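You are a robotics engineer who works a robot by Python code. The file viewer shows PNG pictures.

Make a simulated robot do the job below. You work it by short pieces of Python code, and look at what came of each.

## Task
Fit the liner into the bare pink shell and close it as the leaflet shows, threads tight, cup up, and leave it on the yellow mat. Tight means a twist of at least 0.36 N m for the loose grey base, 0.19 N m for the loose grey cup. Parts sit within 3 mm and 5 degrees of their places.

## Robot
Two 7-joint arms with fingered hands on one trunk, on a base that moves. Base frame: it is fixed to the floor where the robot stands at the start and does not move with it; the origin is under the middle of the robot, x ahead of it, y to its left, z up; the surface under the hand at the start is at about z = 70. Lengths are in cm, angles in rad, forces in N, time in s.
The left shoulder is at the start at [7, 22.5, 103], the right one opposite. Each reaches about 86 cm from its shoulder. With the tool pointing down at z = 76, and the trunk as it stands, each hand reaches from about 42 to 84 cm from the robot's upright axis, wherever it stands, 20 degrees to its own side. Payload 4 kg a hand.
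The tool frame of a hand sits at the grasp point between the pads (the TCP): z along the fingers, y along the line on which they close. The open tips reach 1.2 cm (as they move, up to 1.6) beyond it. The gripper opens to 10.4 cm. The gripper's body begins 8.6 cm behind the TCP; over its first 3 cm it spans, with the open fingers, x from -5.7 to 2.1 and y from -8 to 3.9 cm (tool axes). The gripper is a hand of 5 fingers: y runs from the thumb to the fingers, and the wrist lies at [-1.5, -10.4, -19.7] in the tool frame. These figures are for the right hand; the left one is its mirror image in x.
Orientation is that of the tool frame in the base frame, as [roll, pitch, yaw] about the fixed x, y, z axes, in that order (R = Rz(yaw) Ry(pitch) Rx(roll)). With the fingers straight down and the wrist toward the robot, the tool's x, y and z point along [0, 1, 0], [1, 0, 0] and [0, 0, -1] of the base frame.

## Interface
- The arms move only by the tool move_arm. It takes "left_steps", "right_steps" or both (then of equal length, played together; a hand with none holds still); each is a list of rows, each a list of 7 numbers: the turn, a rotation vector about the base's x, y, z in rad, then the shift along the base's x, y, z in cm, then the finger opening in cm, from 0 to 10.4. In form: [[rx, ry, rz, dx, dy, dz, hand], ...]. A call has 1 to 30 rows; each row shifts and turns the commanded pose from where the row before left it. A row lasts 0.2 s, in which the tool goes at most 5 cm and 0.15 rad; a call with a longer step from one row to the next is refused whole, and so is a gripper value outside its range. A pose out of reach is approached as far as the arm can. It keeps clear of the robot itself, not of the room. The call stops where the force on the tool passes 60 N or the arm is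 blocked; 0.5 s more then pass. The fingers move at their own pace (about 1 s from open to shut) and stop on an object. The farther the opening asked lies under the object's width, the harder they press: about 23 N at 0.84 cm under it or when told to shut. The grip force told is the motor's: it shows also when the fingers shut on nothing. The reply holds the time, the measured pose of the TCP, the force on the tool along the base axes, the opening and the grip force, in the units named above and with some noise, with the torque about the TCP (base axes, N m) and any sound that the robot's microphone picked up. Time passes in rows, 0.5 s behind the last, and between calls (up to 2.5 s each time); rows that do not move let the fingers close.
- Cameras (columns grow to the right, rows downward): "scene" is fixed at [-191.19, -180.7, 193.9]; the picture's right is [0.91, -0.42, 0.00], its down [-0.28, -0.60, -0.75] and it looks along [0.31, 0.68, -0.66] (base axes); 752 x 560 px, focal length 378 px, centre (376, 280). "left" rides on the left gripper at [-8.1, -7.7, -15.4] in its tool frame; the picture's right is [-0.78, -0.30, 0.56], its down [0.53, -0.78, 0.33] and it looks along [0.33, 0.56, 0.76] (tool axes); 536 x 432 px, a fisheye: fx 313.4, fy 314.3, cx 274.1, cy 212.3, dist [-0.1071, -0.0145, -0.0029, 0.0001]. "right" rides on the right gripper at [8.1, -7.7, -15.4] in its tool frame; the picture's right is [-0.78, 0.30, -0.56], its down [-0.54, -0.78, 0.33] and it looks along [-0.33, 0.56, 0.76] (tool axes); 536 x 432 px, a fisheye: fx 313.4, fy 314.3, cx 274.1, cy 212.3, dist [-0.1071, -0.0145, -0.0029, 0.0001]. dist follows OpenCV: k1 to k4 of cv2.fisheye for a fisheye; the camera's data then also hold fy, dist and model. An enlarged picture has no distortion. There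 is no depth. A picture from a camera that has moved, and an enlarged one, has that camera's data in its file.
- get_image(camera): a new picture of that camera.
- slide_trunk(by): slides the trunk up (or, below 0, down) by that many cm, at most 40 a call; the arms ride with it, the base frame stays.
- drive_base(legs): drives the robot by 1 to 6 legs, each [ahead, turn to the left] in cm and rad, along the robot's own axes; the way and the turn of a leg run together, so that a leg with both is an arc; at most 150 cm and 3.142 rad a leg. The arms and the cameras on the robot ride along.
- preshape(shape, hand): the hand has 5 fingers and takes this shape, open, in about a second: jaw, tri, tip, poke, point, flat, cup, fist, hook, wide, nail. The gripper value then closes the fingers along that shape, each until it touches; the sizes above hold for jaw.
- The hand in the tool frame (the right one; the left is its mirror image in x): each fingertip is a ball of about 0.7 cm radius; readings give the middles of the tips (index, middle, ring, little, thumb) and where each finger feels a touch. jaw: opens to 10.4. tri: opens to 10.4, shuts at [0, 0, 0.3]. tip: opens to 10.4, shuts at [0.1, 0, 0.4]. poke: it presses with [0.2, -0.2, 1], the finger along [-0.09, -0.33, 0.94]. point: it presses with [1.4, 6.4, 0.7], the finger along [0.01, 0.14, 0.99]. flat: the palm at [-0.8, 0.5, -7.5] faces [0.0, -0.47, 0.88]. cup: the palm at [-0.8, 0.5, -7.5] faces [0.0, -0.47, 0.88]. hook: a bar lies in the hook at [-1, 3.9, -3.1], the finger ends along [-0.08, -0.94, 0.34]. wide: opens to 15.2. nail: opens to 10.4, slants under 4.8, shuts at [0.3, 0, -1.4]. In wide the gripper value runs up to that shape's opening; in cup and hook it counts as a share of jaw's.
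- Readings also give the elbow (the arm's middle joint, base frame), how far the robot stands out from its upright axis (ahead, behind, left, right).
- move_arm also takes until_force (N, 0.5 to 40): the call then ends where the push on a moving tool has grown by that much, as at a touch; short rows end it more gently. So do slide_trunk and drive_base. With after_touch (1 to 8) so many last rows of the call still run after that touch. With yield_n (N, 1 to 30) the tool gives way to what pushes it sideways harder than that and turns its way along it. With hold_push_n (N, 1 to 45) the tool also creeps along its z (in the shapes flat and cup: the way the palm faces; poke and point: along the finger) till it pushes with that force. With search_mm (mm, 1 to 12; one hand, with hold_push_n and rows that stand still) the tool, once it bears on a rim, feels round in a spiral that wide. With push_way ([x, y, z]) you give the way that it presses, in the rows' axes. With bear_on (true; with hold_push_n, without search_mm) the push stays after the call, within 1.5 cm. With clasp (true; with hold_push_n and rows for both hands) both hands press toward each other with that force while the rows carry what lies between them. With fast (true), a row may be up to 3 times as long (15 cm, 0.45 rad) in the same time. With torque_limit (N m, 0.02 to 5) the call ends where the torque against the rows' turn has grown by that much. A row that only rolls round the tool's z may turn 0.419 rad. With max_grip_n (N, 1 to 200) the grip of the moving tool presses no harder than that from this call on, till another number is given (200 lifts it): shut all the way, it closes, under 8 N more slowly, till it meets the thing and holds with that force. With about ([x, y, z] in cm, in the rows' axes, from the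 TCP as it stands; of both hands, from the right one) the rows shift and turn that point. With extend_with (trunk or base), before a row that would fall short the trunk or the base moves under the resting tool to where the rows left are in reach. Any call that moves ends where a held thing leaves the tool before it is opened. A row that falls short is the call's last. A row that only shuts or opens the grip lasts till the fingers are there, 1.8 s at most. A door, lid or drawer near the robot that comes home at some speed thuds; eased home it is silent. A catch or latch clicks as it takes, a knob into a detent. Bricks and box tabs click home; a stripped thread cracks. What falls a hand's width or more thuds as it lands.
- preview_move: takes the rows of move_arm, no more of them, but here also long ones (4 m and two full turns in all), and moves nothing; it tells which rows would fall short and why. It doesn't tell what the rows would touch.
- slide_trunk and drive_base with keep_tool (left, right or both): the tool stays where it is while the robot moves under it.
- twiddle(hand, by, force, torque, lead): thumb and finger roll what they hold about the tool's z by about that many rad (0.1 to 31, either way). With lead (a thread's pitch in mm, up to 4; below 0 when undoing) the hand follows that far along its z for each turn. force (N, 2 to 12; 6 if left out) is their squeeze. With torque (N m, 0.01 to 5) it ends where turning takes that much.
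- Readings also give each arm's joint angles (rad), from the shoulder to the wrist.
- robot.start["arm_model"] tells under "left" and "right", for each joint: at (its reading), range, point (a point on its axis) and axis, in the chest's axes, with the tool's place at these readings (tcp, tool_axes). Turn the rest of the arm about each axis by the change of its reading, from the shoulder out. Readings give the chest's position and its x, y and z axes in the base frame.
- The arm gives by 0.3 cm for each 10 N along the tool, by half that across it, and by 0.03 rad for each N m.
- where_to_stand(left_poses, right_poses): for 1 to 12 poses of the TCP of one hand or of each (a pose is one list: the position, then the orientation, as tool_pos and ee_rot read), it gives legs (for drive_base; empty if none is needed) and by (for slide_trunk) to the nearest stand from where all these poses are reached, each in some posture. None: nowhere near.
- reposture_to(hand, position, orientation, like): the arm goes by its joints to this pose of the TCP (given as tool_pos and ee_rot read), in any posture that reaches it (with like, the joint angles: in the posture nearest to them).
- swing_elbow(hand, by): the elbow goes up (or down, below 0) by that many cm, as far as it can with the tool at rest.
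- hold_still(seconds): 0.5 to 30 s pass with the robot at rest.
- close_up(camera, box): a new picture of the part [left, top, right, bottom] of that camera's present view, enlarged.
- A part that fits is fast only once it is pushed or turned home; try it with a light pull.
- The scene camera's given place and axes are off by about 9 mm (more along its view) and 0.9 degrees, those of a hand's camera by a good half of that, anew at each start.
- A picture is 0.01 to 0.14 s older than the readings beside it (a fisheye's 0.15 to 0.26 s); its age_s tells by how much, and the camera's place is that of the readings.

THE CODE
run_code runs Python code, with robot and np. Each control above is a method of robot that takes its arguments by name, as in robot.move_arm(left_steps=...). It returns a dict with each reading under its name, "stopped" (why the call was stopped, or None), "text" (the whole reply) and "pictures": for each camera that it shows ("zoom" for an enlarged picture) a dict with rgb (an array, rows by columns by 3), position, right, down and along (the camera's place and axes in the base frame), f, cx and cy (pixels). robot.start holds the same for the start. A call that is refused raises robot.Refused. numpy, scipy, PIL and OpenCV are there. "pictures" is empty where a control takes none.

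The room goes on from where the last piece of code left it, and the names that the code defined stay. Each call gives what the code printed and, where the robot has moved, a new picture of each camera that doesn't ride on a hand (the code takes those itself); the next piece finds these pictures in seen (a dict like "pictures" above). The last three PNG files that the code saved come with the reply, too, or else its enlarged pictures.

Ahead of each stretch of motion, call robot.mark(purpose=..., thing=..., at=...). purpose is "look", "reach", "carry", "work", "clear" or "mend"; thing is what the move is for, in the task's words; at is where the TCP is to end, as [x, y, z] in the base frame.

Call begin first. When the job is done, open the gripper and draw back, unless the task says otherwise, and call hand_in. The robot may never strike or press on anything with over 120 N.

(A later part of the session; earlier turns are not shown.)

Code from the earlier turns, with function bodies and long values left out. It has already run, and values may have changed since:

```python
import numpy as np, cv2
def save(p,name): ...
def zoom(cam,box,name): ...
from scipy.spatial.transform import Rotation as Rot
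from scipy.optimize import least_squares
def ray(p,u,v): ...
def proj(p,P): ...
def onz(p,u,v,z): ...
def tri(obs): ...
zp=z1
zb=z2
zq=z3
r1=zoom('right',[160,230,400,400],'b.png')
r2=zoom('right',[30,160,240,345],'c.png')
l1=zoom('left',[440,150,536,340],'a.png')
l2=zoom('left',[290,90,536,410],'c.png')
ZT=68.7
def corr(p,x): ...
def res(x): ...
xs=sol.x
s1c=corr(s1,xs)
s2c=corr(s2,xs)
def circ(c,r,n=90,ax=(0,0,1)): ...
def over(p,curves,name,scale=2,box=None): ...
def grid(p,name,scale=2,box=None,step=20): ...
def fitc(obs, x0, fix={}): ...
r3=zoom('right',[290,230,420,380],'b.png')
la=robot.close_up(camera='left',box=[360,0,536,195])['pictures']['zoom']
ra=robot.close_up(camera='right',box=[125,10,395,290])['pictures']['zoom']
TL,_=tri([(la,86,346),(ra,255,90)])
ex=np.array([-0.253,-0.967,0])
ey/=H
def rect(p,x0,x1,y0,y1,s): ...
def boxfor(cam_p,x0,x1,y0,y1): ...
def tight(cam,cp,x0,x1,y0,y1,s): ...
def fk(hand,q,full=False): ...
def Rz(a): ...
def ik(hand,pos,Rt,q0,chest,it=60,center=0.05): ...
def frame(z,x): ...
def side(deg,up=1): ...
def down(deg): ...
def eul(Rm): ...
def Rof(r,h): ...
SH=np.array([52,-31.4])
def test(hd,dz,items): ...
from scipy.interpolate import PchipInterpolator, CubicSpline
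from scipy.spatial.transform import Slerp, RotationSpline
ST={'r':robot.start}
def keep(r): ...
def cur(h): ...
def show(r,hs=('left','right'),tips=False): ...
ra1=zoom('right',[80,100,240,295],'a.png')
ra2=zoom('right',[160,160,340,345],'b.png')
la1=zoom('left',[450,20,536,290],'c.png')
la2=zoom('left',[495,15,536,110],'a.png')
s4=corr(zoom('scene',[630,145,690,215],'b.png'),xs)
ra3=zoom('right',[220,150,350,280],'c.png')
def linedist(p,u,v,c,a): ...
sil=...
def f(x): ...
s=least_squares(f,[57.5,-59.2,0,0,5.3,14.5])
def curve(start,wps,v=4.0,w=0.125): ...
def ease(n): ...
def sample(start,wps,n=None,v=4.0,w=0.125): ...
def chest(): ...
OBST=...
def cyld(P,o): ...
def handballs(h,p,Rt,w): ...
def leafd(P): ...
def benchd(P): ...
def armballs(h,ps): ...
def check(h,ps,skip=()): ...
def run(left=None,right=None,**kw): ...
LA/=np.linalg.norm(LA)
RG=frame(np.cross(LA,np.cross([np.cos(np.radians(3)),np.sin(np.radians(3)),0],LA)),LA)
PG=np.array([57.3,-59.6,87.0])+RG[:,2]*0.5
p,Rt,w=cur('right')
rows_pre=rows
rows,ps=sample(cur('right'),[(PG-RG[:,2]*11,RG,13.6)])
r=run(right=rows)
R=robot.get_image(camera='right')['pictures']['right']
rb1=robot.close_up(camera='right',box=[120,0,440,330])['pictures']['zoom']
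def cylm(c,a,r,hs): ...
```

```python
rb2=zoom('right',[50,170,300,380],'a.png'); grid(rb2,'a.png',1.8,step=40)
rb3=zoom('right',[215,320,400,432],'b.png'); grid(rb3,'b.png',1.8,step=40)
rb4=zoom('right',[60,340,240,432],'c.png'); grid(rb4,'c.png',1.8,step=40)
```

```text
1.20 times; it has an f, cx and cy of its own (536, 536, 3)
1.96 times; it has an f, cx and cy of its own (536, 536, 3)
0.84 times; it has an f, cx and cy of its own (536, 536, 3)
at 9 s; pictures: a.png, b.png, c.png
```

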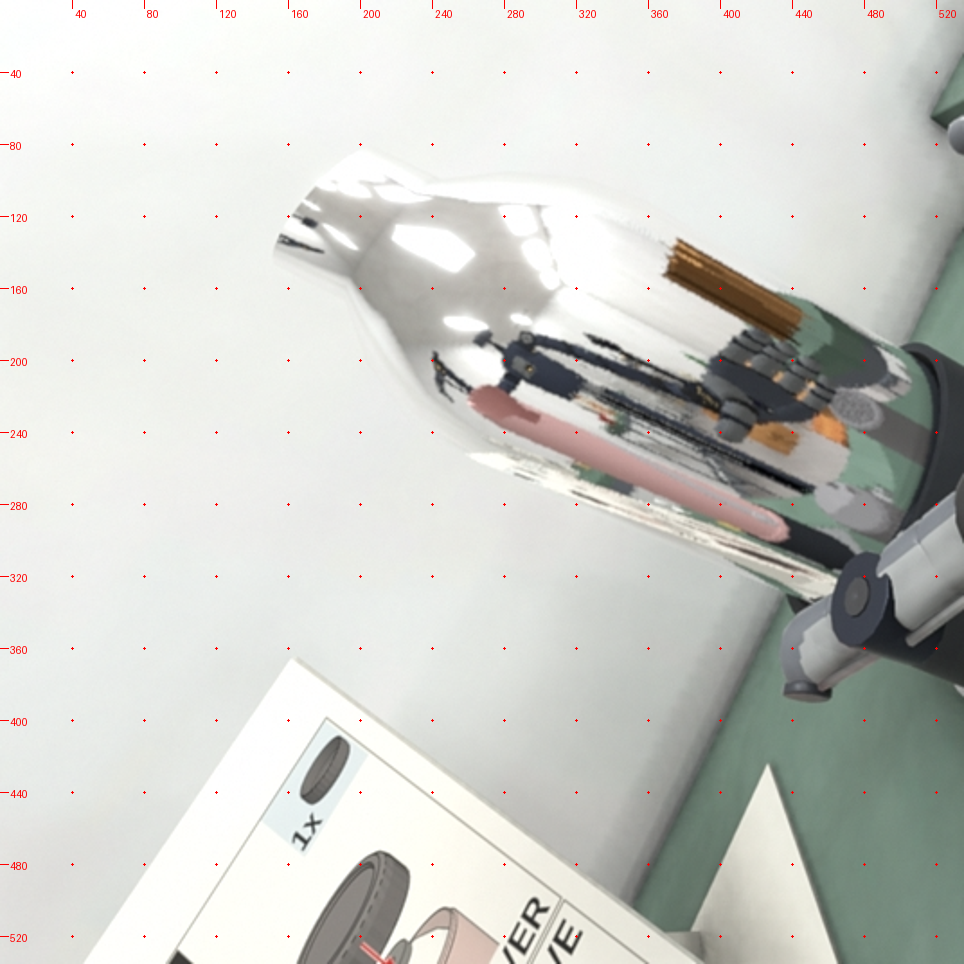

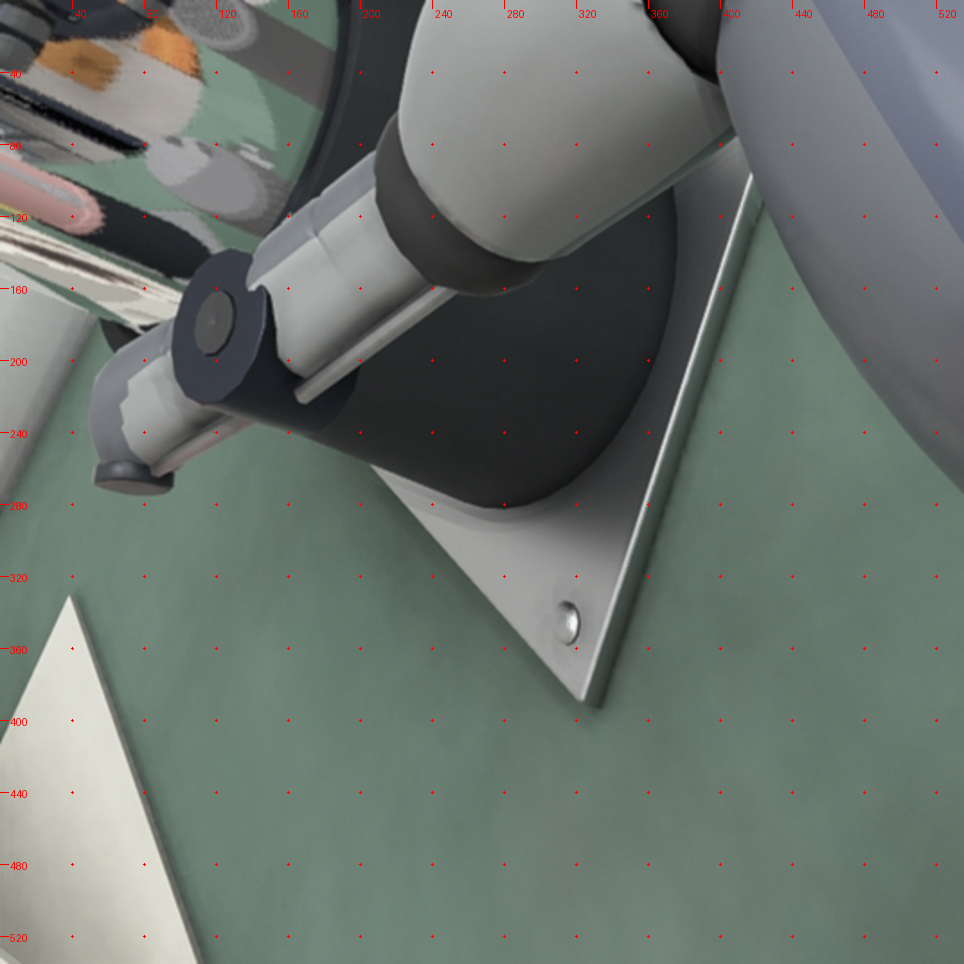

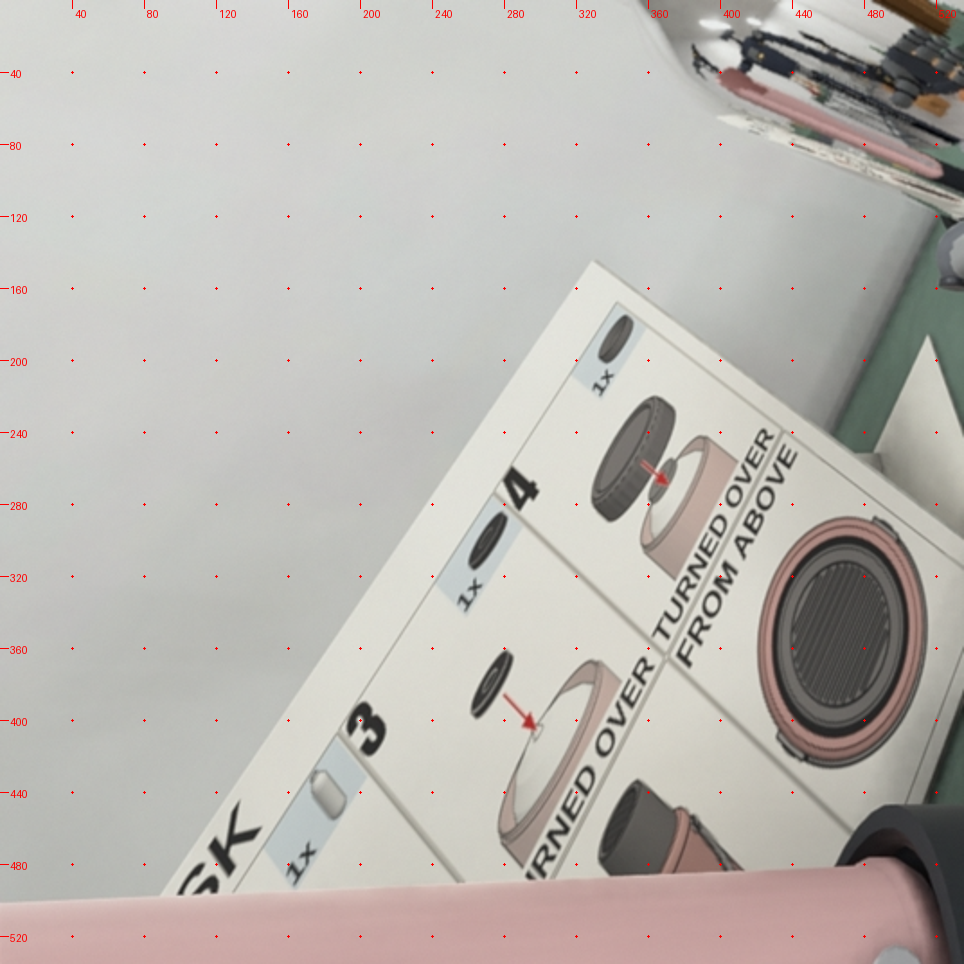

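```python
def D(u,v,s=1.8): return ((u+.5)/s-.5,(v+.5)/s-.5)
OBS={
'A':[('R',ra3,D(15,722)),('R',rb3,D(581,700)),('S',s4,D(204,583,1.4)),('R',ra1,D(836,704))],
'A2':[('R',ra3,D(57,709)),('R',rb3,D(568,622)),('S',s4,D(232,586,1.4)),('R',ra1,D(856,697))],
'B':[('R',ra3,D(396,893)),('R',r3,D(400,849))],
'B2':[('R',ra3,D(380,857)),('R',r3,D(393,815))],
'C':[('R',rb2,D(292,658)),('R',rb4,D(593,261)),('L',la2,D(131,799)),('L',la1,D(424,517)),('S',s4,D(583,42,1.4))],
'Dd':[('R',rb2,D(326,717)),('R',ra1,D(929,103)),('L',la2,D(141,851)),('S',s4,D(524,82,1.4))],
'E':[('R',rb1,D(478,597)),('L',la2,D(527,483))],
'm3':[('R',r2,(463,211)),('L',l1,(369,71)),('R',ra1,D(204,447)),('L',la1,D(415,857))],
'pl1':[('R',r2,(419,324)),('R',r1,(44,249)),('S',s2c,(322,331)),('R',ra1,D(159,750)),('L',la1,D(549,922))],
'pl1s':[('R',r2,(434,323)),('R',ra1,D(206,736)),('L',la1,D(548,908))],
'pl2':[('R',r2,(507,221)),('L',l1,(441,9)),('L',la1,D(431,818))],
'pl3':[('R',r1,(176,365)),('R',ra1,D(538,880)),('L',la1,D(710,835))],
'm1':[('R',r2,(142,210)),('L',l1,(170,394)),('S',s2c,(113,222))],
'm2':[('R',r2,(339,92)),('L',l1,(58,156)),('S',s2c,(295,208))],
'm4':[('R',r2,(325,355)),('L',l2,(513,233)),('S',s2c,(224,314))],
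'BL':[('R',r2,(367,57)),('L',l1,(14,111)),('S',s2c,(336,193)),('L',la1,D(259,908))],
'TL':[('L',la,(86,346)),('R',ra,(255,90))],
'stop':[('L',zp,(171,103)),('R',zq,(368,439))],
'pad':[('L',zp,(288,408)),('R',zq,(283,488))]}
def mount(p,x):
    q=dict(p); C=np.stack([p['right'],p['down'],p['along']],1).astype(float)
    C2=C@Rot.from_rotvec(x[:3]).as_matrix()
    q['right'],q['down'],q['along']=C2.T; q['position']=np.array(p['position'])+C@x[3:6]; return q
CAL={k:np.zeros(6) for k in 'LRS'}
def ba(verbose=True):
    names=list(OBS); X0=np.array([tri([(p,*uv) for c,p,uv in OBS[n]])[0] for n in names])
    def f(x):
        cal=dict(L=x[:6],R=x[6:12],S=x[12:18]); X=x[18:].reshape(-1,3); o=[]
        for n,P in zip(names,X):
            for c,p,uv in OBS[n]:
                q=mount(p,cal[c]); oo,d=ray(q,*uv); e=P-oo; dist=np.linalg.norm(e)
                sig=np.hypot(0.06,dist*(0.0025 if c!='S' else 0.0006))
                o+=list(np.cross(e,d)/sig)
        return np.r_[o,x[0:3]/0.006,x[3:6]/0.33,x[6:9]/0.006,x[9:12]/0.33,x[12:15]/0.01,x[15:18]/1.0]
    s=least_squares(f,np.r_[np.zeros(18),X0.ravel()],loss='soft_l1')
    CAL.update(L=s.x[:6],R=s.x[6:12],S=s.x[12:18]); PT=dict(zip(names,s.x[18:].reshape(-1,3)))
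    cov=np.linalg.inv(s.jac.T@s.jac); sd=np.sqrt(np.diag(cov))
    if verbose:
        for i,k in enumerate('LRS'): print(k,CAL[k]*[57.3,57.3,57.3,1,1,1],'sd',sd[i*6:i*6+6]*[57.3,57.3,57.3,1,1,1])
        for n in names: print(n,PT[n],tri([(mount(p,CAL[c]),*uv) for c,p,uv in OBS[n]])[1])
    return PT
PT=ba()
def cL(p): return mount(p,CAL['L'])
def cR(p): return mount(p,CAL['R'])
def cS(p): return mount(p,CAL['S'])
sil=[(cL(la2),258,460),(cL(la2),283,414),(cL(la2),414,446),(cL(la2),503,356)]+[(cR(ra3),u,v) for u,v in[(240,182),(289,151),(321,378),(494,316)]]+[(cS(s4),u,v) for u,v in[(270,314),(336,171),(426,341),(500,204)]]+[(cR(rb2),*D(u,v)) for u,v in[(680,236),(800,297),(900,347),(520,480),(650,537),(787,594)]]
def f(x):
    c=np.array([x[0],x[1],86]);a=np.array([x[2],x[3],1]);a/=np.linalg.norm(a)
    o=[linedist(p,u,v,c,a)-x[4] for p,u,v in sil]
    top=c+a*x[5]; oo,d=ray(cS(s4),475,70.5); o+=list(np.cross(top-oo,d))
    oo,d=ray(cR(rb2),*D(320,203)); o+=list(np.cross(top-oo,d))
    return o
s=least_squares(f,[57.5,-59.2,0,0,5.3,14.5]); print(np.round(s.x,3).tolist(),s.fun)
```

```text
L [-0.28  0.18 -0.09  0.35  0.01  0.39] sd [0.22 0.29 0.22 0.29 0.25 0.24]
R [ 0.17 -0.23 -0.48 -0.02 -0.34 -0.08] sd [0.27 0.19 0.18 0.19 0.25 0.23]
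S [-0.12  0.09 -0.55  0.16 -0.23 -0.33] sd [0.21 0.18 0.25 0.92 0.98 0.91]
A [ 53.22 -50.54  70.2 ] [0.01, 0.05, 0.06, 0.05]
A2 [ 53.77 -51.73  70.42] [0.03, 0.03, 0.04, 0.04]
B [ 49.62 -63.73  70.74] [0.01, 0.01]
B2 [ 50.69 -63.14  70.7 ] [0.02, 0.02]
C [ 75.06 -43.88  96.44] [0.03, 0.03, 0.07, 0.08, 0.05]
Dd [ 73.57 -42.7   93.84] [0.04, 0.02, 0.05, 0.01]
E [ 77.2  -93.71  77.79] [0.03, 0.03]
m3 [ 59.99 -19.33  70.05] [0.05, 0.07, 0.1, 0.12]
pl1 [ 46.33 -21.    70.23] [0.06, 0.07, 0.14, 0.11, 0.22]
pl1s [ 47.07 -22.38  70.57] [0.05, 0.03, 0.06]
pl2 [ 61.75 -25.07  69.91] [0.1, 0.08, 0.03]
pl3 [ 42.31 -36.32  70.66] [0.13, 0.08, 0.18]
m1 [45.6   5.01 69.89] [0.05, 0.11, 0.07]
m2 [65.01  0.04 69.92] [0.02, 0.09, 0.09]
m4 [ 40.68 -14.42  69.95] [0.05, 0.04, 0.02]
BL [71.04  0.41 70.22] [0.15, 0.13, 0.06, 0.21]
TL [85.6  -3.36 96.15] [0.02, 0.02]
stop [73.88 17.55 74.15] [0.02, 0.02]
pad [61.48 19.91 70.35] [0.05, 0.05]
[57.413, -58.832, -0.049, 0.02, 5.144, 16.349] [-0.17 -0.11 -0.03  0.03  0.08  0.11  0.11  0.07 -0.09  0.1   0.16  0.28
 -0.44 -0.19  0.08 -0.14  0.02  0.11 -0.08  0.14 -0.04 -0.01 -0.16 -0.05]
at 9 s; pictures: none, as the robot has not moved
```

```python
FLAT=[(['m1','m2','m3','m4'],0.15),(['A','B','pl1','pl2','pl3'],0.4)]
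def ba(verbose=True):
    names=list(OBS); X0=np.array([tri([(p,*uv) for c,p,uv in OBS[n]])[0] for n in names])
    def f(x):
        cal=dict(L=x[:6],R=x[6:12],S=x[12:18]); X=x[19:].reshape(-1,3); o=[]
        for n,P in zip(names,X):
            for c,p,uv in OBS[n]:
                q=mount(p,cal[c]); oo,d=ray(q,*uv); e=P-oo; dist=np.linalg.norm(e)
                sig=np.hypot(0.06,dist*(0.0025 if c!='S' else 0.0006))
                o+=list(np.cross(e,d)/sig)
        for ns,h in FLAT: o+=[(X[names.index(n)][2]-x[18]-h)/0.07 for n in ns]
        return np.r_[o,(x[18]-70)/0.5,x[0:3]/0.006,x[3:6]/0.33,x[6:9]/0.006,x[9:12]/0.33,x[12:15]/0.01,x[15:18]/1.0]
    s=least_squares(f,np.r_[np.zeros(18),70,X0.ravel()],loss='soft_l1')
    CAL.update(L=s.x[:6],R=s.x[6:12],S=s.x[12:18]); PT=dict(zip(names,s.x[19:].reshape(-1,3)))
    cov=np.linalg.inv(s.jac.T@s.jac); sd=np.sqrt(np.diag(cov))
    if verbose:
        for i,k in enumerate('LRS'): print(k,CAL[k]*[57.3,57.3,57.3,1,1,1],'sd',sd[i*6:i*6+6]*[57.3,57.3,57.3,1,1,1])
        print('table',s.x[18],sd[18]); print({n:PT[n].round(2).tolist() for n in names})
    return PT,s.x[18]
PT,ZT=ba()
sil=[(cL(la2),258,460),(cL(la2),283,414),(cL(la2),414,446),(cL(la2),503,356)]+[(cR(ra3),u,v) for u,v in[(240,182),(289,151),(321,378),(494,316)]]+[(cS(s4),u,v) for u,v in[(270,314),(336,171),(426,341),(500,204)]]+[(cR(rb2),*D(u,v)) for u,v in[(680,236),(800,297),(900,347),(520,480),(650,537),(787,594)]]
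s=least_squares(f,[57.5,-59.2,0,0,5.3,14.5]); print(np.round(s.x,3).tolist(),s.fun); xl=s.x
rimR=[(cR(ra1),*D(u,v)) for u,v in[(409,290),(430,225),(500,168),(580,153),(680,172),(770,226),(830,300),(851,385),(835,465),(770,525),(680,545),(590,526),(500,472),(436,390)]]
rimL=[(cL(la1),*D(u,v)) for u,v in[(536,672),(560,622),(650,575),(760,560),(860,581),(911,640),(870,712),(790,746),(700,757),(590,732)]]
rimR0=[(cR(r3),*D(u,v)) for u,v in[(352,582),(420,668),(500,716),(560,728),(620,708),(657,668),(324,120),(370,72),(440,54)]]
xsh,e=fitc(rimR+rimL+rimR0,[52,-31,102,5.8]); print('shell',xsh,np.abs(e).max())
print('base',tri([(cS(s1c),233,370),(cR(zb),138,273),(cR(ra2),*D(235,733))]))
print('cup',tri([(cS(s1c),444,429),(cR(zb),404,358)]))
print('holder',fitc([(cR(ra3),u/1.8,v/1.8) for u,v in [(410,326),(350,338),(300,385),(277,480),(295,570),(345,650),(420,702),(490,716)]]+[(cR(rb2),*D(u,v)) for u,v in [(915,344),(938,365),(942,420),(925,490)]],[58,-60,79.7,6.1]))
```

```text
L [-0.28  0.14 -0.09  0.38 -0.01  0.37] sd [0.21 0.27 0.22 0.28 0.24 0.22]
R [ 0.2  -0.22 -0.44 -0.02 -0.31 -0.06] sd [0.26 0.18 0.17 0.18 0.24 0.2 ]
S [-0.09  0.07 -0.51  0.21 -0.26 -0.29] sd [0.17 0.17 0.21 0.93 0.95 0.88]
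table 69.84542462335517 0.22475911791565287
{'A': [53.22, -50.54, 70.24], 'A2': [53.78, -51.72, 70.44], 'B': [49.73, -64.13, 70.25], 'B2': [50.72, -63.19, 70.62], 'C': [75.06, -43.9, 96.43], 'Dd': [73.58, -42.72, 93.84], 'E': [77.22, -93.73, 77.77], 'm3': [60.02, -19.35, 70.0], 'pl1': [46.34, -21.0, 70.25], 'pl1s': [47.08, -22.39, 70.57], 'pl2': [61.68, -24.97, 70.24], 'pl3': [42.33, -36.47, 70.25], 'm1': [45.61, 4.99, 69.99], 'm2': [65.0, 0.02, 69.99], 'm4': [40.7, -14.41, 70.0], 'BL': [71.03, 0.39, 70.26], 'TL': [85.6, -3.38, 96.16], 'stop': [73.89, 17.53, 74.16], 'pad': [61.49, 19.89, 70.37]}
[57.417, -58.831, -0.049, 0.019, 5.142, 16.341] [-0.16 -0.11 -0.04  0.04  0.07  0.1   0.12  0.09 -0.09  0.1   0.17  0.29
 -0.44 -0.2   0.07 -0.13  0.02  0.12 -0.08  0.13 -0.05 -0.01 -0.15 -0.04]
shell [ 52.01 -30.83 101.94   5.78] 0.1904256262663191
base (array([ 39.19, -44.5 ,  73.26]), [0.23, 0.13, 0.13])
cup (array([ 40.09, -67.36,  78.01]), [0.11, 0.11])
holder (array([ 58.  , -58.88,  81.02,   5.9 ]), array([-0.02,  0.01, -0.  , -0.03,  0.01,  0.04, -0.03, -0.02,  0.05,
       -0.04, -0.03,  0.04]))
at 9 s; pictures: none, as the robot has not moved
```

```python
SH=np.array([52.0,-30.85]); ZRIM=101.95; TL=PT['TL']; BL=PT['BL']; ex=(PT['C']-TL); ex[2]=0; ex/=np.linalg.norm(ex); ey=(BL-TL)/np.linalg.norm(BL-TL)
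MAT=np.mean([PT[k][:2] for k in('m1','m2','m3','m4')],0); print(MAT)
OBST={'shell':(SH,6.4,69,102),'liner':(np.array([57.2,-58.8]),5.6,69,102.3),'lholder':(np.array([58,-58.9]),6.0,69,81),'cup':(np.array([40.1,-67.4]),5,69,78),'base':(np.array([39.2,-44.5]),6.2,69,73.3)}
LA=np.array([-0.049,0.019,1]); LA/=np.linalg.norm(LA)
RG=frame(np.cross(LA,np.cross([np.cos(np.radians(3)),np.sin(np.radians(3)),0],LA)),LA)
AXP=np.array([57.42,-58.83,86])+LA*2.2
PG=AXP+RG[:,2]*0.5
rows,ps=sample(cur('right'),[(PG-RG[:,2]*6.5+[0,0,-0.2],RG,13.6),(PG,RG,13.2)],v=2.5)
check('right',ps)
robot.mark(purpose='reach',thing='liner',at=[float(x) for x in PG])
r=run(right=rows,until_force=8); show(r,['right'],True)
if not r['stopped']:
    r=run(right=[[0]*6+[9.2]]); print(r['text'])
R=robot.get_image(camera='right')['pictures']['right']; save(R,'r.png')
```

```text
[52.83 -7.19]
right 6 rows; clear {'liner': (0.8, 6, 7), 'lholder': (2.0, 6, 7), 'cup': (1.8, 0, 9), 'base': (6.6, 4, 13), 'table': (8.4, 0, 13)} maxerr [0. 0.] q end [ 0.44  0.1   0.18  1.24 -0.25 -0.07  1.84] elb [ 11.67 -32.49  84.01]
t 13.8 stopped None
right pos [58.03, -58.66, 88.23] rot [0.284, -1.521, 2.914] F [-0.1, -0.3, -0.6] T [-0.02, -0.01, 0.0] w 13.15 g 0.1
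   q [0.433, 0.175, 0.061, 1.241, -0.85, -0.122, 2.562] elb [10.43, -34.39, 84.18]
   tips [[0.6, 7.19, -0.57], [-1.04, 7.31, -0.43], [-2.71, 7.44, -0.88], [-4.25, 6.72, -2.67], [-0.01, -7.46, -0.55]]
   right joints allow a turn about the tool's z of [2.793, -1.222]
time: 14.9
left_tool_pos: [61.11, -4.88, 115.04]
left_ee_rot: [-3.141, 0.001, 1.197]
left_wrist_force: [0.7, 0.2, -0.4]
left_mean force: [-0.08, 0.1, 0.08]
left_wrist_torque: [0.01, -0.02, -0.04]
left_width: 10.37
left_grasp_force: 0.2
left_shape: jaw
left_fingertips: [[-0.62, 5.85, 0.31], [1.16, 5.88, 0.43], [2.81, 5.96, -0.01], [4.3, 5.68, -1.88], [-0.01, -5.96, 0.18]]
left_joint angles: [1.484, 0.492, -0.698, 1.634, 0.906, -1.986, 0.709]
left_elbow: [47.64, 20.89, 111.84]
right_tool_pos: [58.0, -58.68, 88.22]
right_ee_rot: [0.317, -1.521, 2.881]
right_wrist_force: [-1.0, -0.7, -0.4]
right_mean force: [-0.26, -0.61, -0.05]
right_wrist_torque: [-0.01, 0.0, -0.02]
right_width: 10.22
right_grasp_force: 22.8
right_shape: wide
right_fingertips: [[0.6, 5.61, 0.35], [-1.07, 5.51, 0.37], [-2.72, 5.47, -0.03], [-4.35, 5.56, -1.79], [-0.05, -5.93, 0.12]]
right_touch: [[0.67, 4.16, -1.45], [-1.12, 4.96, 0.43], [-2.71, 5.0, 0.23], -, [0.1, -4.6, -2.17]]
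right_joint angles: [0.433, 0.173, 0.063, 1.241, -0.852, -0.122, 2.562]
right_elbow: [10.71, -34.9, 84.28]
right joints allow a turn about the tool's z of: [2.793, -1.222]
trunk travel left (down, up): [-62.3, 31.7]
robot x, y, heading: [0.18, -0.03, -0.373]
stands out: [79.2, 27.0, 44.9, 41.9]
chest position: [0.09, -0.02, 112.87]
chest axes: [[0.9307, -0.3659, 0.0], [0.3659, 0.9307, 0.0002], [0.0, -0.0002, 1.0]]
at 15 s; pictures: scene, r.png
```

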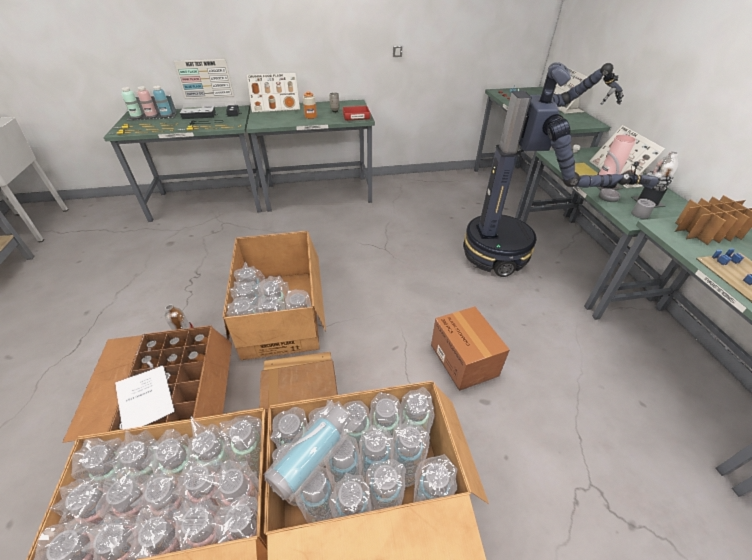

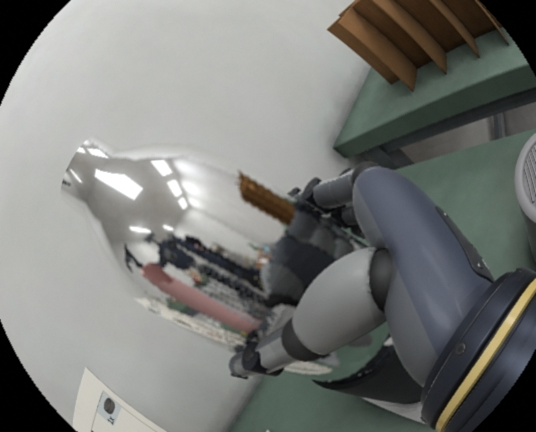

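```python
def liner_fit_tool(pics_pts,r0=5.15):
    pass
p,Rt,w=cur('right'); GW=9.2
rc0=zoom('right',[50,120,330,400],'b.png'); pose_rc0=(p,Rt)
robot.mark(purpose='carry',thing='liner',at=[52,-30.9,105])
rows,ps=sample((p,Rt,GW),[(p+LA*14.5,Rt,GW)],v=2.6)
r=run(right=rows); show(r,['right'],True)
rc1=zoom('right',[50,120,330,400],'c.png'); pose_rc1=cur('right')[:2]
s5=corr(zoom('scene',[630,125,700,205],'a.png'),xs)
```

```text
0.98 times; it has an f, cx and cy of its own (536, 536, 3)
t 16.6 stopped stopped in row 7 (right hand): the held thing left the tool; the commanded pose is now the measured one
right pos [57.4, -58.3, 99.67] rot [0.307, -1.519, 2.891] F [-0.1, -0.1, -0.4] T [0.01, 0.02, 0.0] w 9.23 g 0.1
   q [0.51, 0.461, -0.229, 1.529, -0.415, -0.511, 2.466] elb [8.15, -42.77, 87.79]
   tips [[0.65, 4.95, 0.55], [-1.07, 5.32, 0.44], [-2.76, 5.28, 0.08], [-4.3, 5.33, -1.74], [0.02, -5.43, 0.32]]
   right joints allow a turn about the tool's z of [3.142, -5.585]
   stopped in row 7 (right hand) the held thing left the tool; the commanded pose is now the measured one
0.98 times; it has an f, cx and cy of its own (536, 536, 3)
7.00 times; it has an f, cx and cy of its own (560, 752, 3)
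at 17 s; pictures: scene, b.png, c.png, a.png
```

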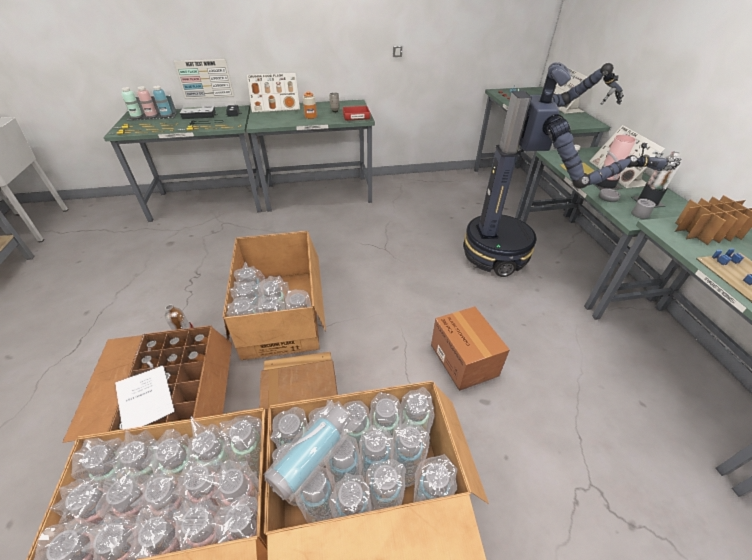

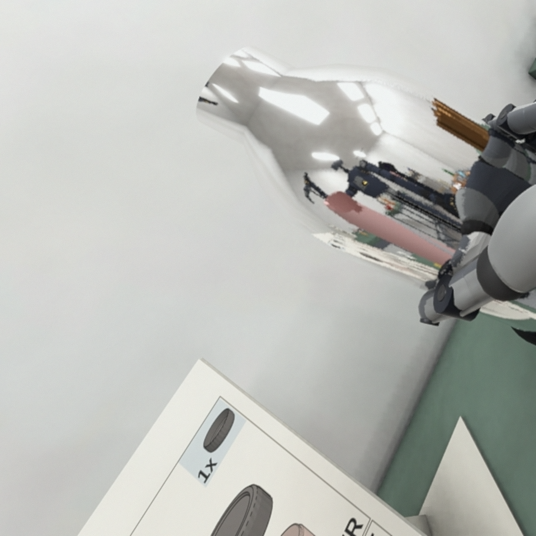

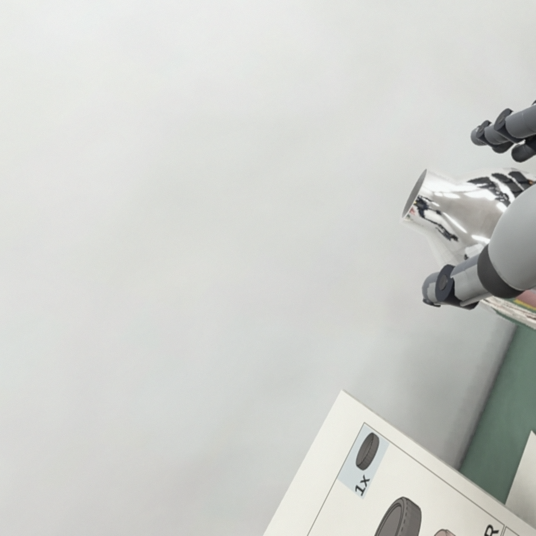

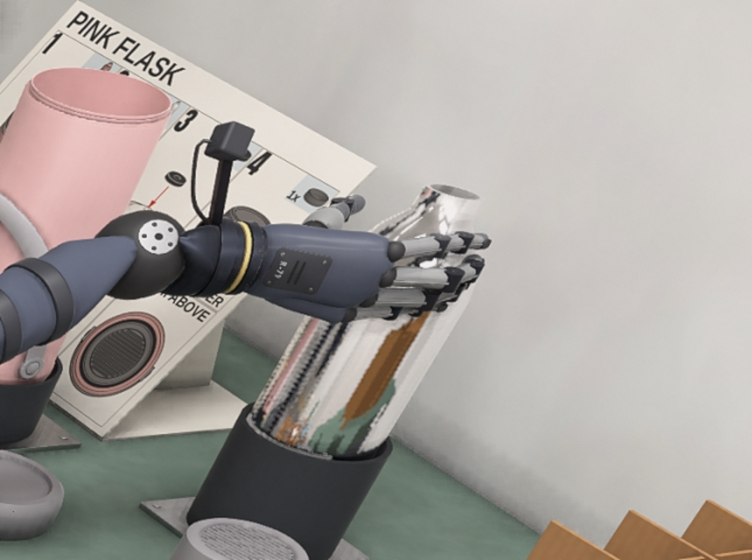

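```python
print(ST['r']['text'])
s6=corr(zoom('scene',[630,145,690,215],'a.png'),xs)
over(cS(s6),cylm([57.42,-58.83,86],LA,5.15,[-5,0,7])+cylm([57.42,-58.83,86],LA,2.15,[16.34]),'a.png',1.4)
la3=zoom('left',[495,15,536,110],'b.png')
over(cL(la3),cylm([57.42,-58.83,86],LA,5.15,[-5,0,7])+cylm([57.42,-58.83,86],LA,2.15,[16.34]),'b.png',1.8)
rc2=zoom('right',[170,140,400,432],'c.png')
over(cR(rc2),cylm([57.42,-58.83,86],LA,5.15,[-5,0,7])+cylm([57.42,-58.83,86],LA,2.15,[16.34]),'c.png',1.8)
```

```text
time: 16.6
left_tool_pos: [61.18, -4.86, 115.0]
left_ee_rot: [-3.141, 0.001, 1.196]
left_wrist_force: [-0.7, 0.0, 0.6]
left_wrist_torque: [0.03, -0.02, 0.01]
left_width: 10.37
left_grasp_force: 0.0
left_shape: jaw
left_fingertips: [[-0.62, 5.85, 0.31], [1.16, 5.88, 0.43], [2.81, 5.96, -0.01], [4.3, 5.68, -1.88], [-0.01, -5.96, 0.18]]
left_joint angles: [1.485, 0.492, -0.698, 1.634, 0.906, -1.986, 0.709]
left_elbow: [47.64, 20.89, 111.84]
right_tool_pos: [57.4, -58.3, 99.67]
right_ee_rot: [0.307, -1.519, 2.891]
right_wrist_force: [-0.1, -0.1, -0.4]
right_wrist_torque: [0.01, 0.02, 0.0]
right_width: 9.23
right_grasp_force: 0.1
right_shape: wide
right_fingertips: [[0.65, 4.95, 0.55], [-1.07, 5.32, 0.44], [-2.76, 5.28, 0.08], [-4.3, 5.33, -1.74], [0.02, -5.43, 0.32]]
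right_joint angles: [0.51, 0.461, -0.229, 1.529, -0.415, -0.511, 2.466]
right_elbow: [8.15, -42.77, 87.79]
right joints allow a turn about the tool's z of: [3.142, -5.585]
trunk travel left (down, up): [-62.3, 31.7]
robot x, y, heading: [0.18, -0.03, -0.371]
stands out: [78.3, 27.0, 44.9, 43.7]
chest position: [0.18, -0.05, 112.78]
chest axes: [[0.9308, -0.3655, -0.0006], [0.3655, 0.9308, 0.0], [0.0006, -0.0003, 1.0]]
stopped in row 7 (right hand): the held thing left the tool; the commanded pose is now the measured one
8.00 times; it has an f, cx and cy of its own (560, 752, 3)
1.03 times; it has an f, cx and cy of its own (536, 536, 3)
1.29 times; it has an f, cx and cy of its own (536, 536, 3)
at 17 s; pictures: a.png, b.png, c.png
```

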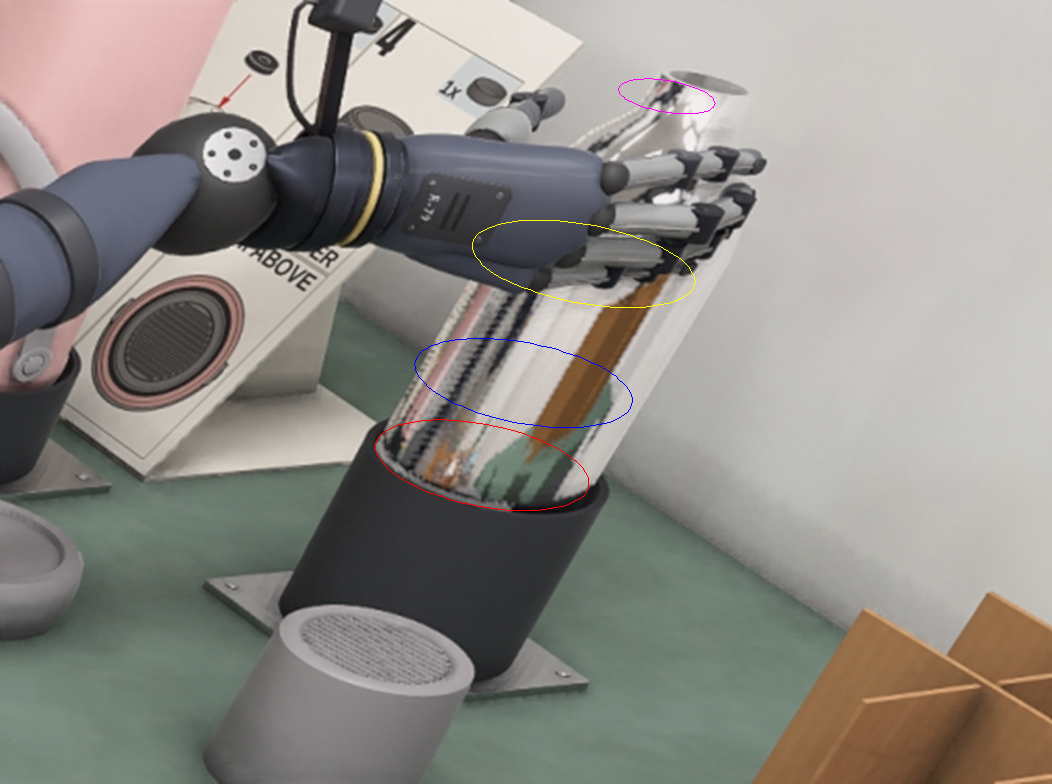

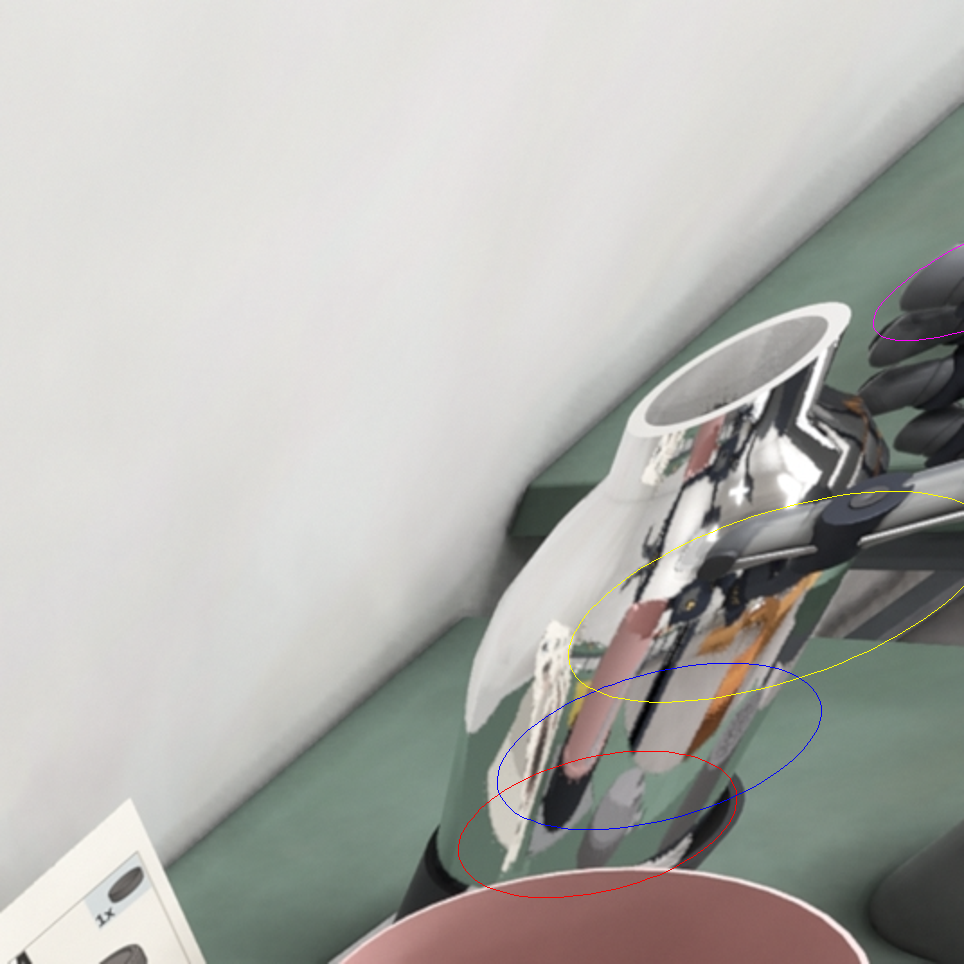

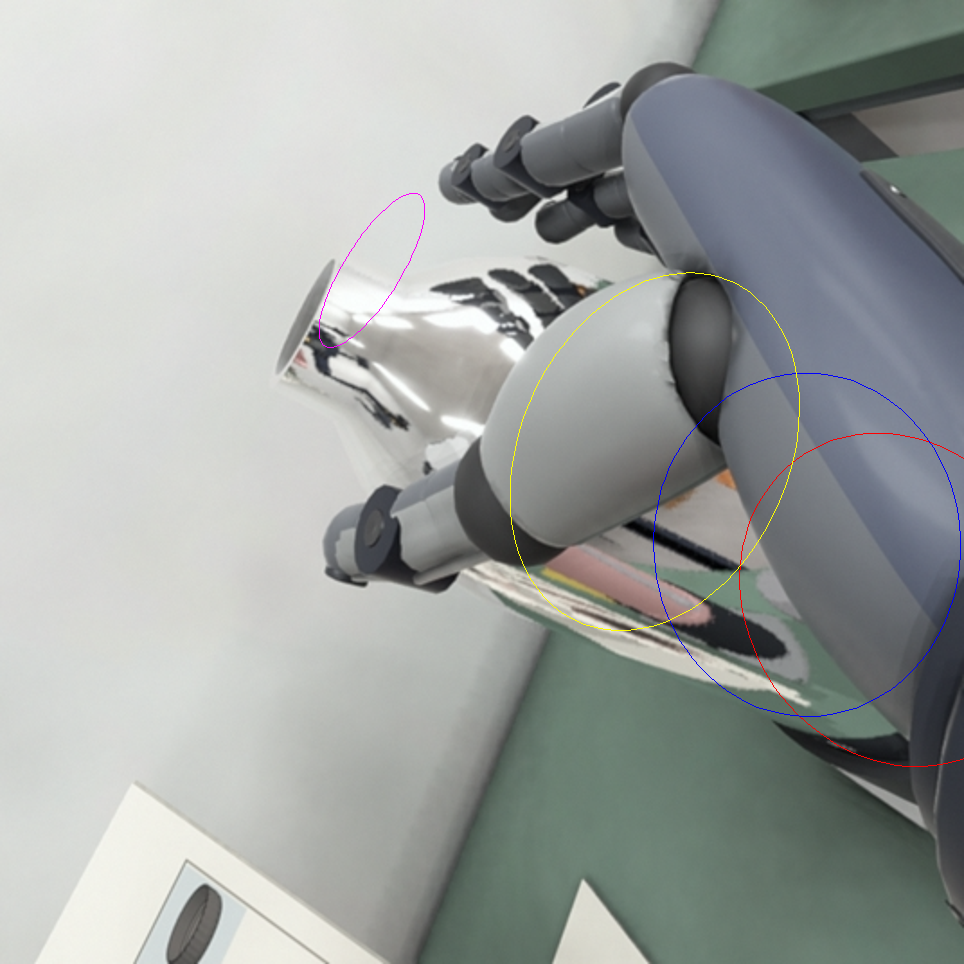

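```python
pp,RR=pose_rc0
def toolpts(X): return pp+np.array(X)@RR.T
cs=[circ(toolpts([h,-0.15,0.4]),5.15,ax=RR[:,0]) for h in(-7,0,5)]+[circ(toolpts([14.15,-0.15,0.4]),2.15,ax=RR[:,0])]
over(cR(rc0),cs,'a.png',1.8)
def fitliner(sil,tops,x0,zref=86,r=5.15):
    def f(x):
        c=np.array([x[0],x[1],zref]);a=np.array([x[2],x[3],1]);a/=np.linalg.norm(a)
        o=[linedist(p,u,v,c,a)-r for p,u,v in sil]
        top=c+a*x[4]
        for p,u,v in tops: oo,d=ray(p,u,v); o+=list(np.cross(top-oo,d))
        return o
    s=least_squares(f,x0); print(np.round(s.x,3).tolist(),s.fun); return s.x
sil=[(cL(la3),*D(u,v)) for u,v in[(441,826),(466,720),(735,772),(838,590)]]+[(cS(s6),*D(u,v,1.4)) for u,v in[(382,428),(470,290),(598,478),(740,240)]]+[(cR(rc2),*D(u,v)) for u,v in[(625,656),(775,718)]]
xl2=fitliner(sil,[(cL(la3),*D(738,369)),(cS(s6),*D(706,83,1.4)),(cR(rc2),*D(305,320))],[58,-59,0,0,16])
```

```text
[59.136, -58.613, 0.132, 0.042, 16.1] [ 0.11  0.03 -0.03 -0.09  0.29 -0.12 -0.07 -0.15 -0.26 -0.23  0.08 -0.02
  0.06  0.04  0.03  0.15 -0.05 -0.06 -0.13]
at 17 s; pictures: a.png
```

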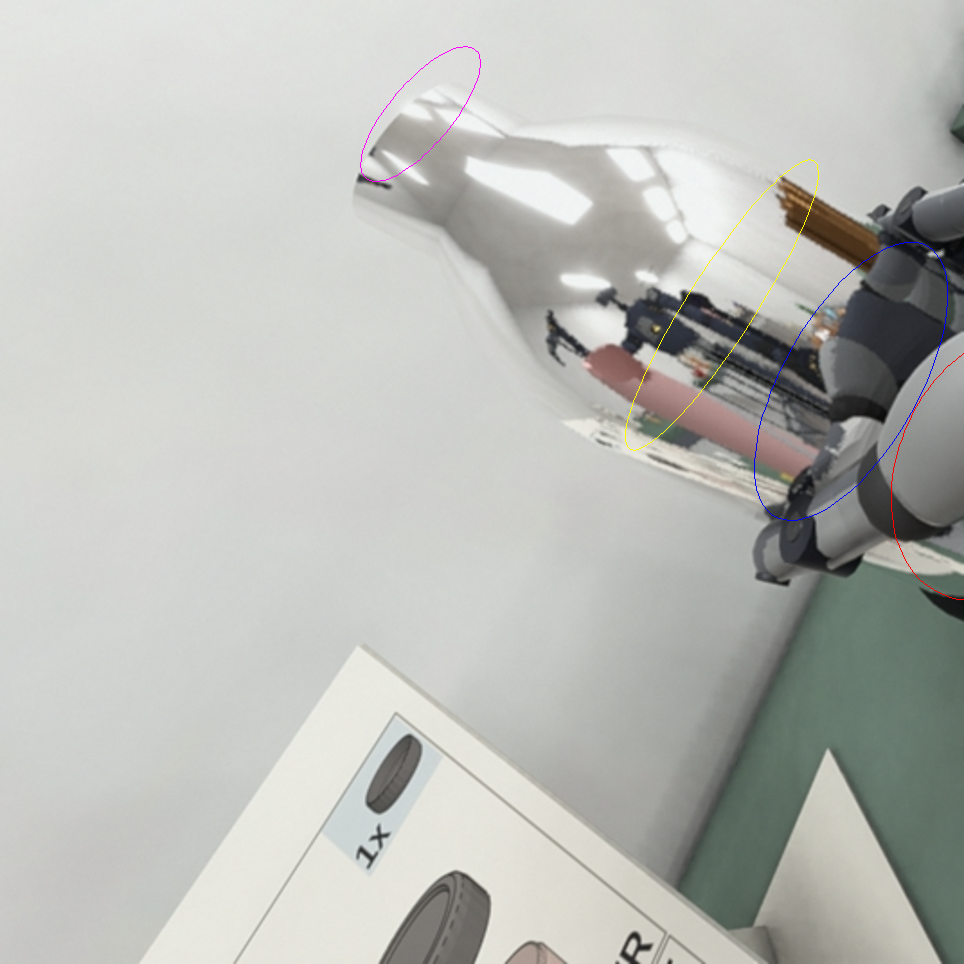

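```python
LA=np.array([0.132,0.042,1]); LA/=np.linalg.norm(LA); AX0=np.array([59.14,-58.61,86])
RG=frame(np.cross(LA,np.cross([np.cos(np.radians(3)),np.sin(np.radians(3)),0],LA)),LA)
PG=AX0+LA*1.6-RG[:,2]*1.1+RG[:,1]*0.15
print(PG)
p,Rt,w=cur('right')
Rm=Slerp([0,1],Rot.from_matrix([Rt,RG]))(0.3).as_matrix()
rows,ps=sample((p,Rt,w),[(p+[0.8,-0.1,-1.2],Rm,12.6),(PG+LA*1.0,RG,12.6)],v=2.2)
robot.mark(purpose='mend',thing='liner',at=[float(x) for x in PG])
r=run(right=rows,until_force=6); show(r,['right'],True)
if not r['stopped']:
    r=run(right=[[0]*6+[9.0]],max_grip_n=8); show(r,['right'],True); print(r['right_touch'])
    rd0=zoom('right',[50,120,330,400],'b.png'); pose_rd0=cur('right')[:2]
```

```text
[ 58.27 -58.75  87.74]
t 21.6 stopped None
right pos [58.23, -58.5, 88.57] rot [2.928, -1.434, 0.261] F [0.2, 0.4, -0.8] T [-0.03, -0.01, 0.01] w 12.6 g 0.0
   q [0.469, 0.41, -0.262, 1.342, -0.52, -0.442, 2.461] elb [7.92, -40.89, 86.34]
   tips [[0.6, 7.0, -0.35], [-1.1, 7.01, -0.32], [-2.77, 7.06, -0.75], [-4.31, 6.69, -2.7], [0.0, -6.99, -0.43]]
   right joints allow a turn about the tool's z of [2.793, -0.175]
t 23.1 stopped None
right pos [58.14, -58.59, 88.65] rot [2.915, -1.433, 0.273] F [-1.5, -3.0, 0.5] T [-0.05, -0.02, 0.08] w 8.96 g 3.9
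   q [0.471, 0.414, -0.262, 1.34, -0.518, -0.44, 2.459] elb [8.26, -40.96, 86.84]
   tips [[0.56, 5.09, 0.34], [-1.12, 5.23, 0.37], [-2.66, 5.15, -0.06], [-4.21, 4.61, -1.43], [-0.05, -5.89, 0.22]]
   left_mean force [0.03, -0.04, 0.29]
   right_mean force [-0.29, -0.75, 0.0]
   right_touch [[0.57, 4.67, 0.46], [-1.06, 4.7, 0.6], None, [-4.29, 4.05, -1.51], [0.11, -4.69, -1.82]]
   right joints allow a turn about the tool's z of [2.793, -0.175]
[[0.57, 4.67, 0.46], [-1.06, 4.7, 0.6], None, [-4.29, 4.05, -1.51], [0.11, -4.69, -1.82]]
0.98 times; it has an f, cx and cy of its own (536, 536, 3)
at 23 s; pictures: scene, b.png
```

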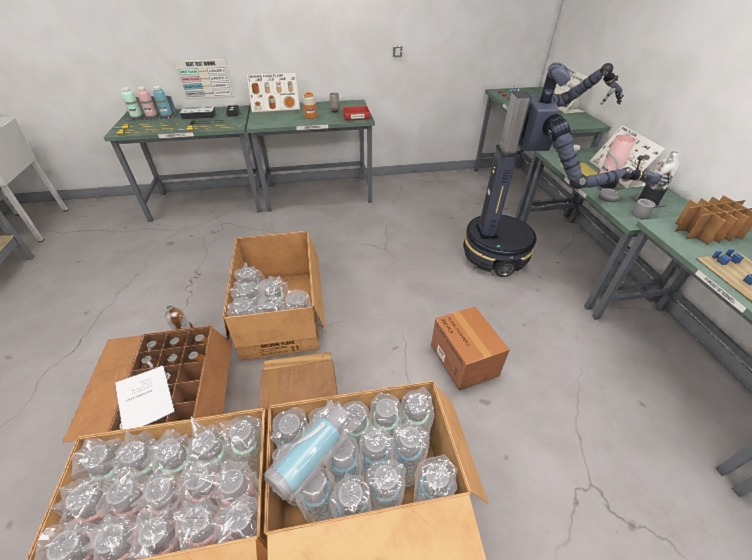

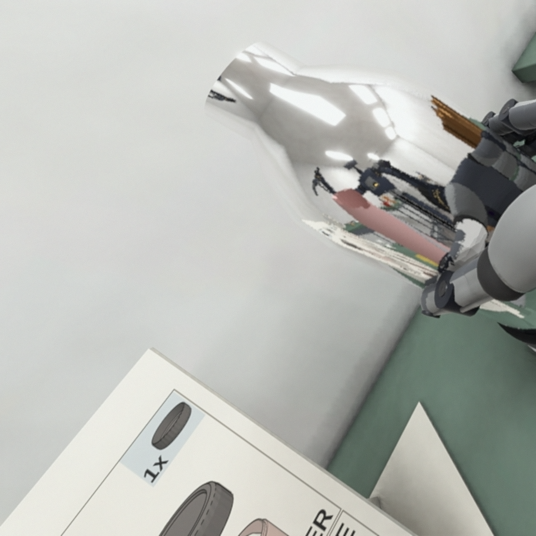

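```python
def brief(r,h):
    print(h,'pos',r[h+'_tool_pos'],'F',r.get(h+'_mean force'),r[h+'_wrist_force'],'T',r[h+'_wrist_torque'],'w',r[h+'_width'],'g',r[h+'_grasp_force'],'stop',r['stopped'])
    print('    tips',r[h+'_fingertips']); print('    touch',r.get(h+'_touch'))
    for k in r:
        if 'sound' in k or 'heard' in k: print(k,r[k])
r=run(right=[[0]*6+[0.0]],max_grip_n=8); brief(r,'right')
d=-LA*0.3
r=run(right=[[0,0,0,*d,0.0]]*3+[[0]*6+[0.0]]*3,until_force=22); brief(r,'right'); print(cur('right')[1].T@np.array(r.get('right_mean force',r['right_wrist_force'])))
```

```text
right pos [58.04, -58.52, 88.53] F [-2.09, -1.66, 0.46] [-3.3, -2.6, 0.8] T [-0.13, -0.02, 0.04] w 9.33 g 8.0 stop None
    tips [[0.62, 5.26, 0.3], [-0.99, 5.3, 0.39], [-2.83, 5.25, 0.04], [-4.18, 4.62, -1.4], [0.02, -5.81, 0.21]]
    touch [[0.64, 4.79, 0.45], [-1.11, 4.81, 0.69], [-2.82, 4.68, 0.17], [-4.27, 4.02, -1.56], [0.23, -4.48, -1.69]]
right pos [58.02, -58.58, 88.38] F [-1.72, -2.4, 9.78] [-2.1, -3.0, 9.8] T [-0.09, 0.08, -0.03] w 9.16 g 8.0 stop None
    tips [[0.66, 5.2, 0.28], [-0.96, 5.31, 0.26], [-2.66, 5.25, -0.04], [-4.18, 4.62, -1.4], [0.21, -5.93, 0.22]]
    touch [[0.77, 4.73, 0.55], [-1.03, 4.77, 0.46], [-2.66, 4.72, 0.22], [-4.22, 4.08, -1.51], [0.33, -4.51, -1.74]]
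[ 9.37  2.68 -3.07]
at 25 s; pictures: scene
```

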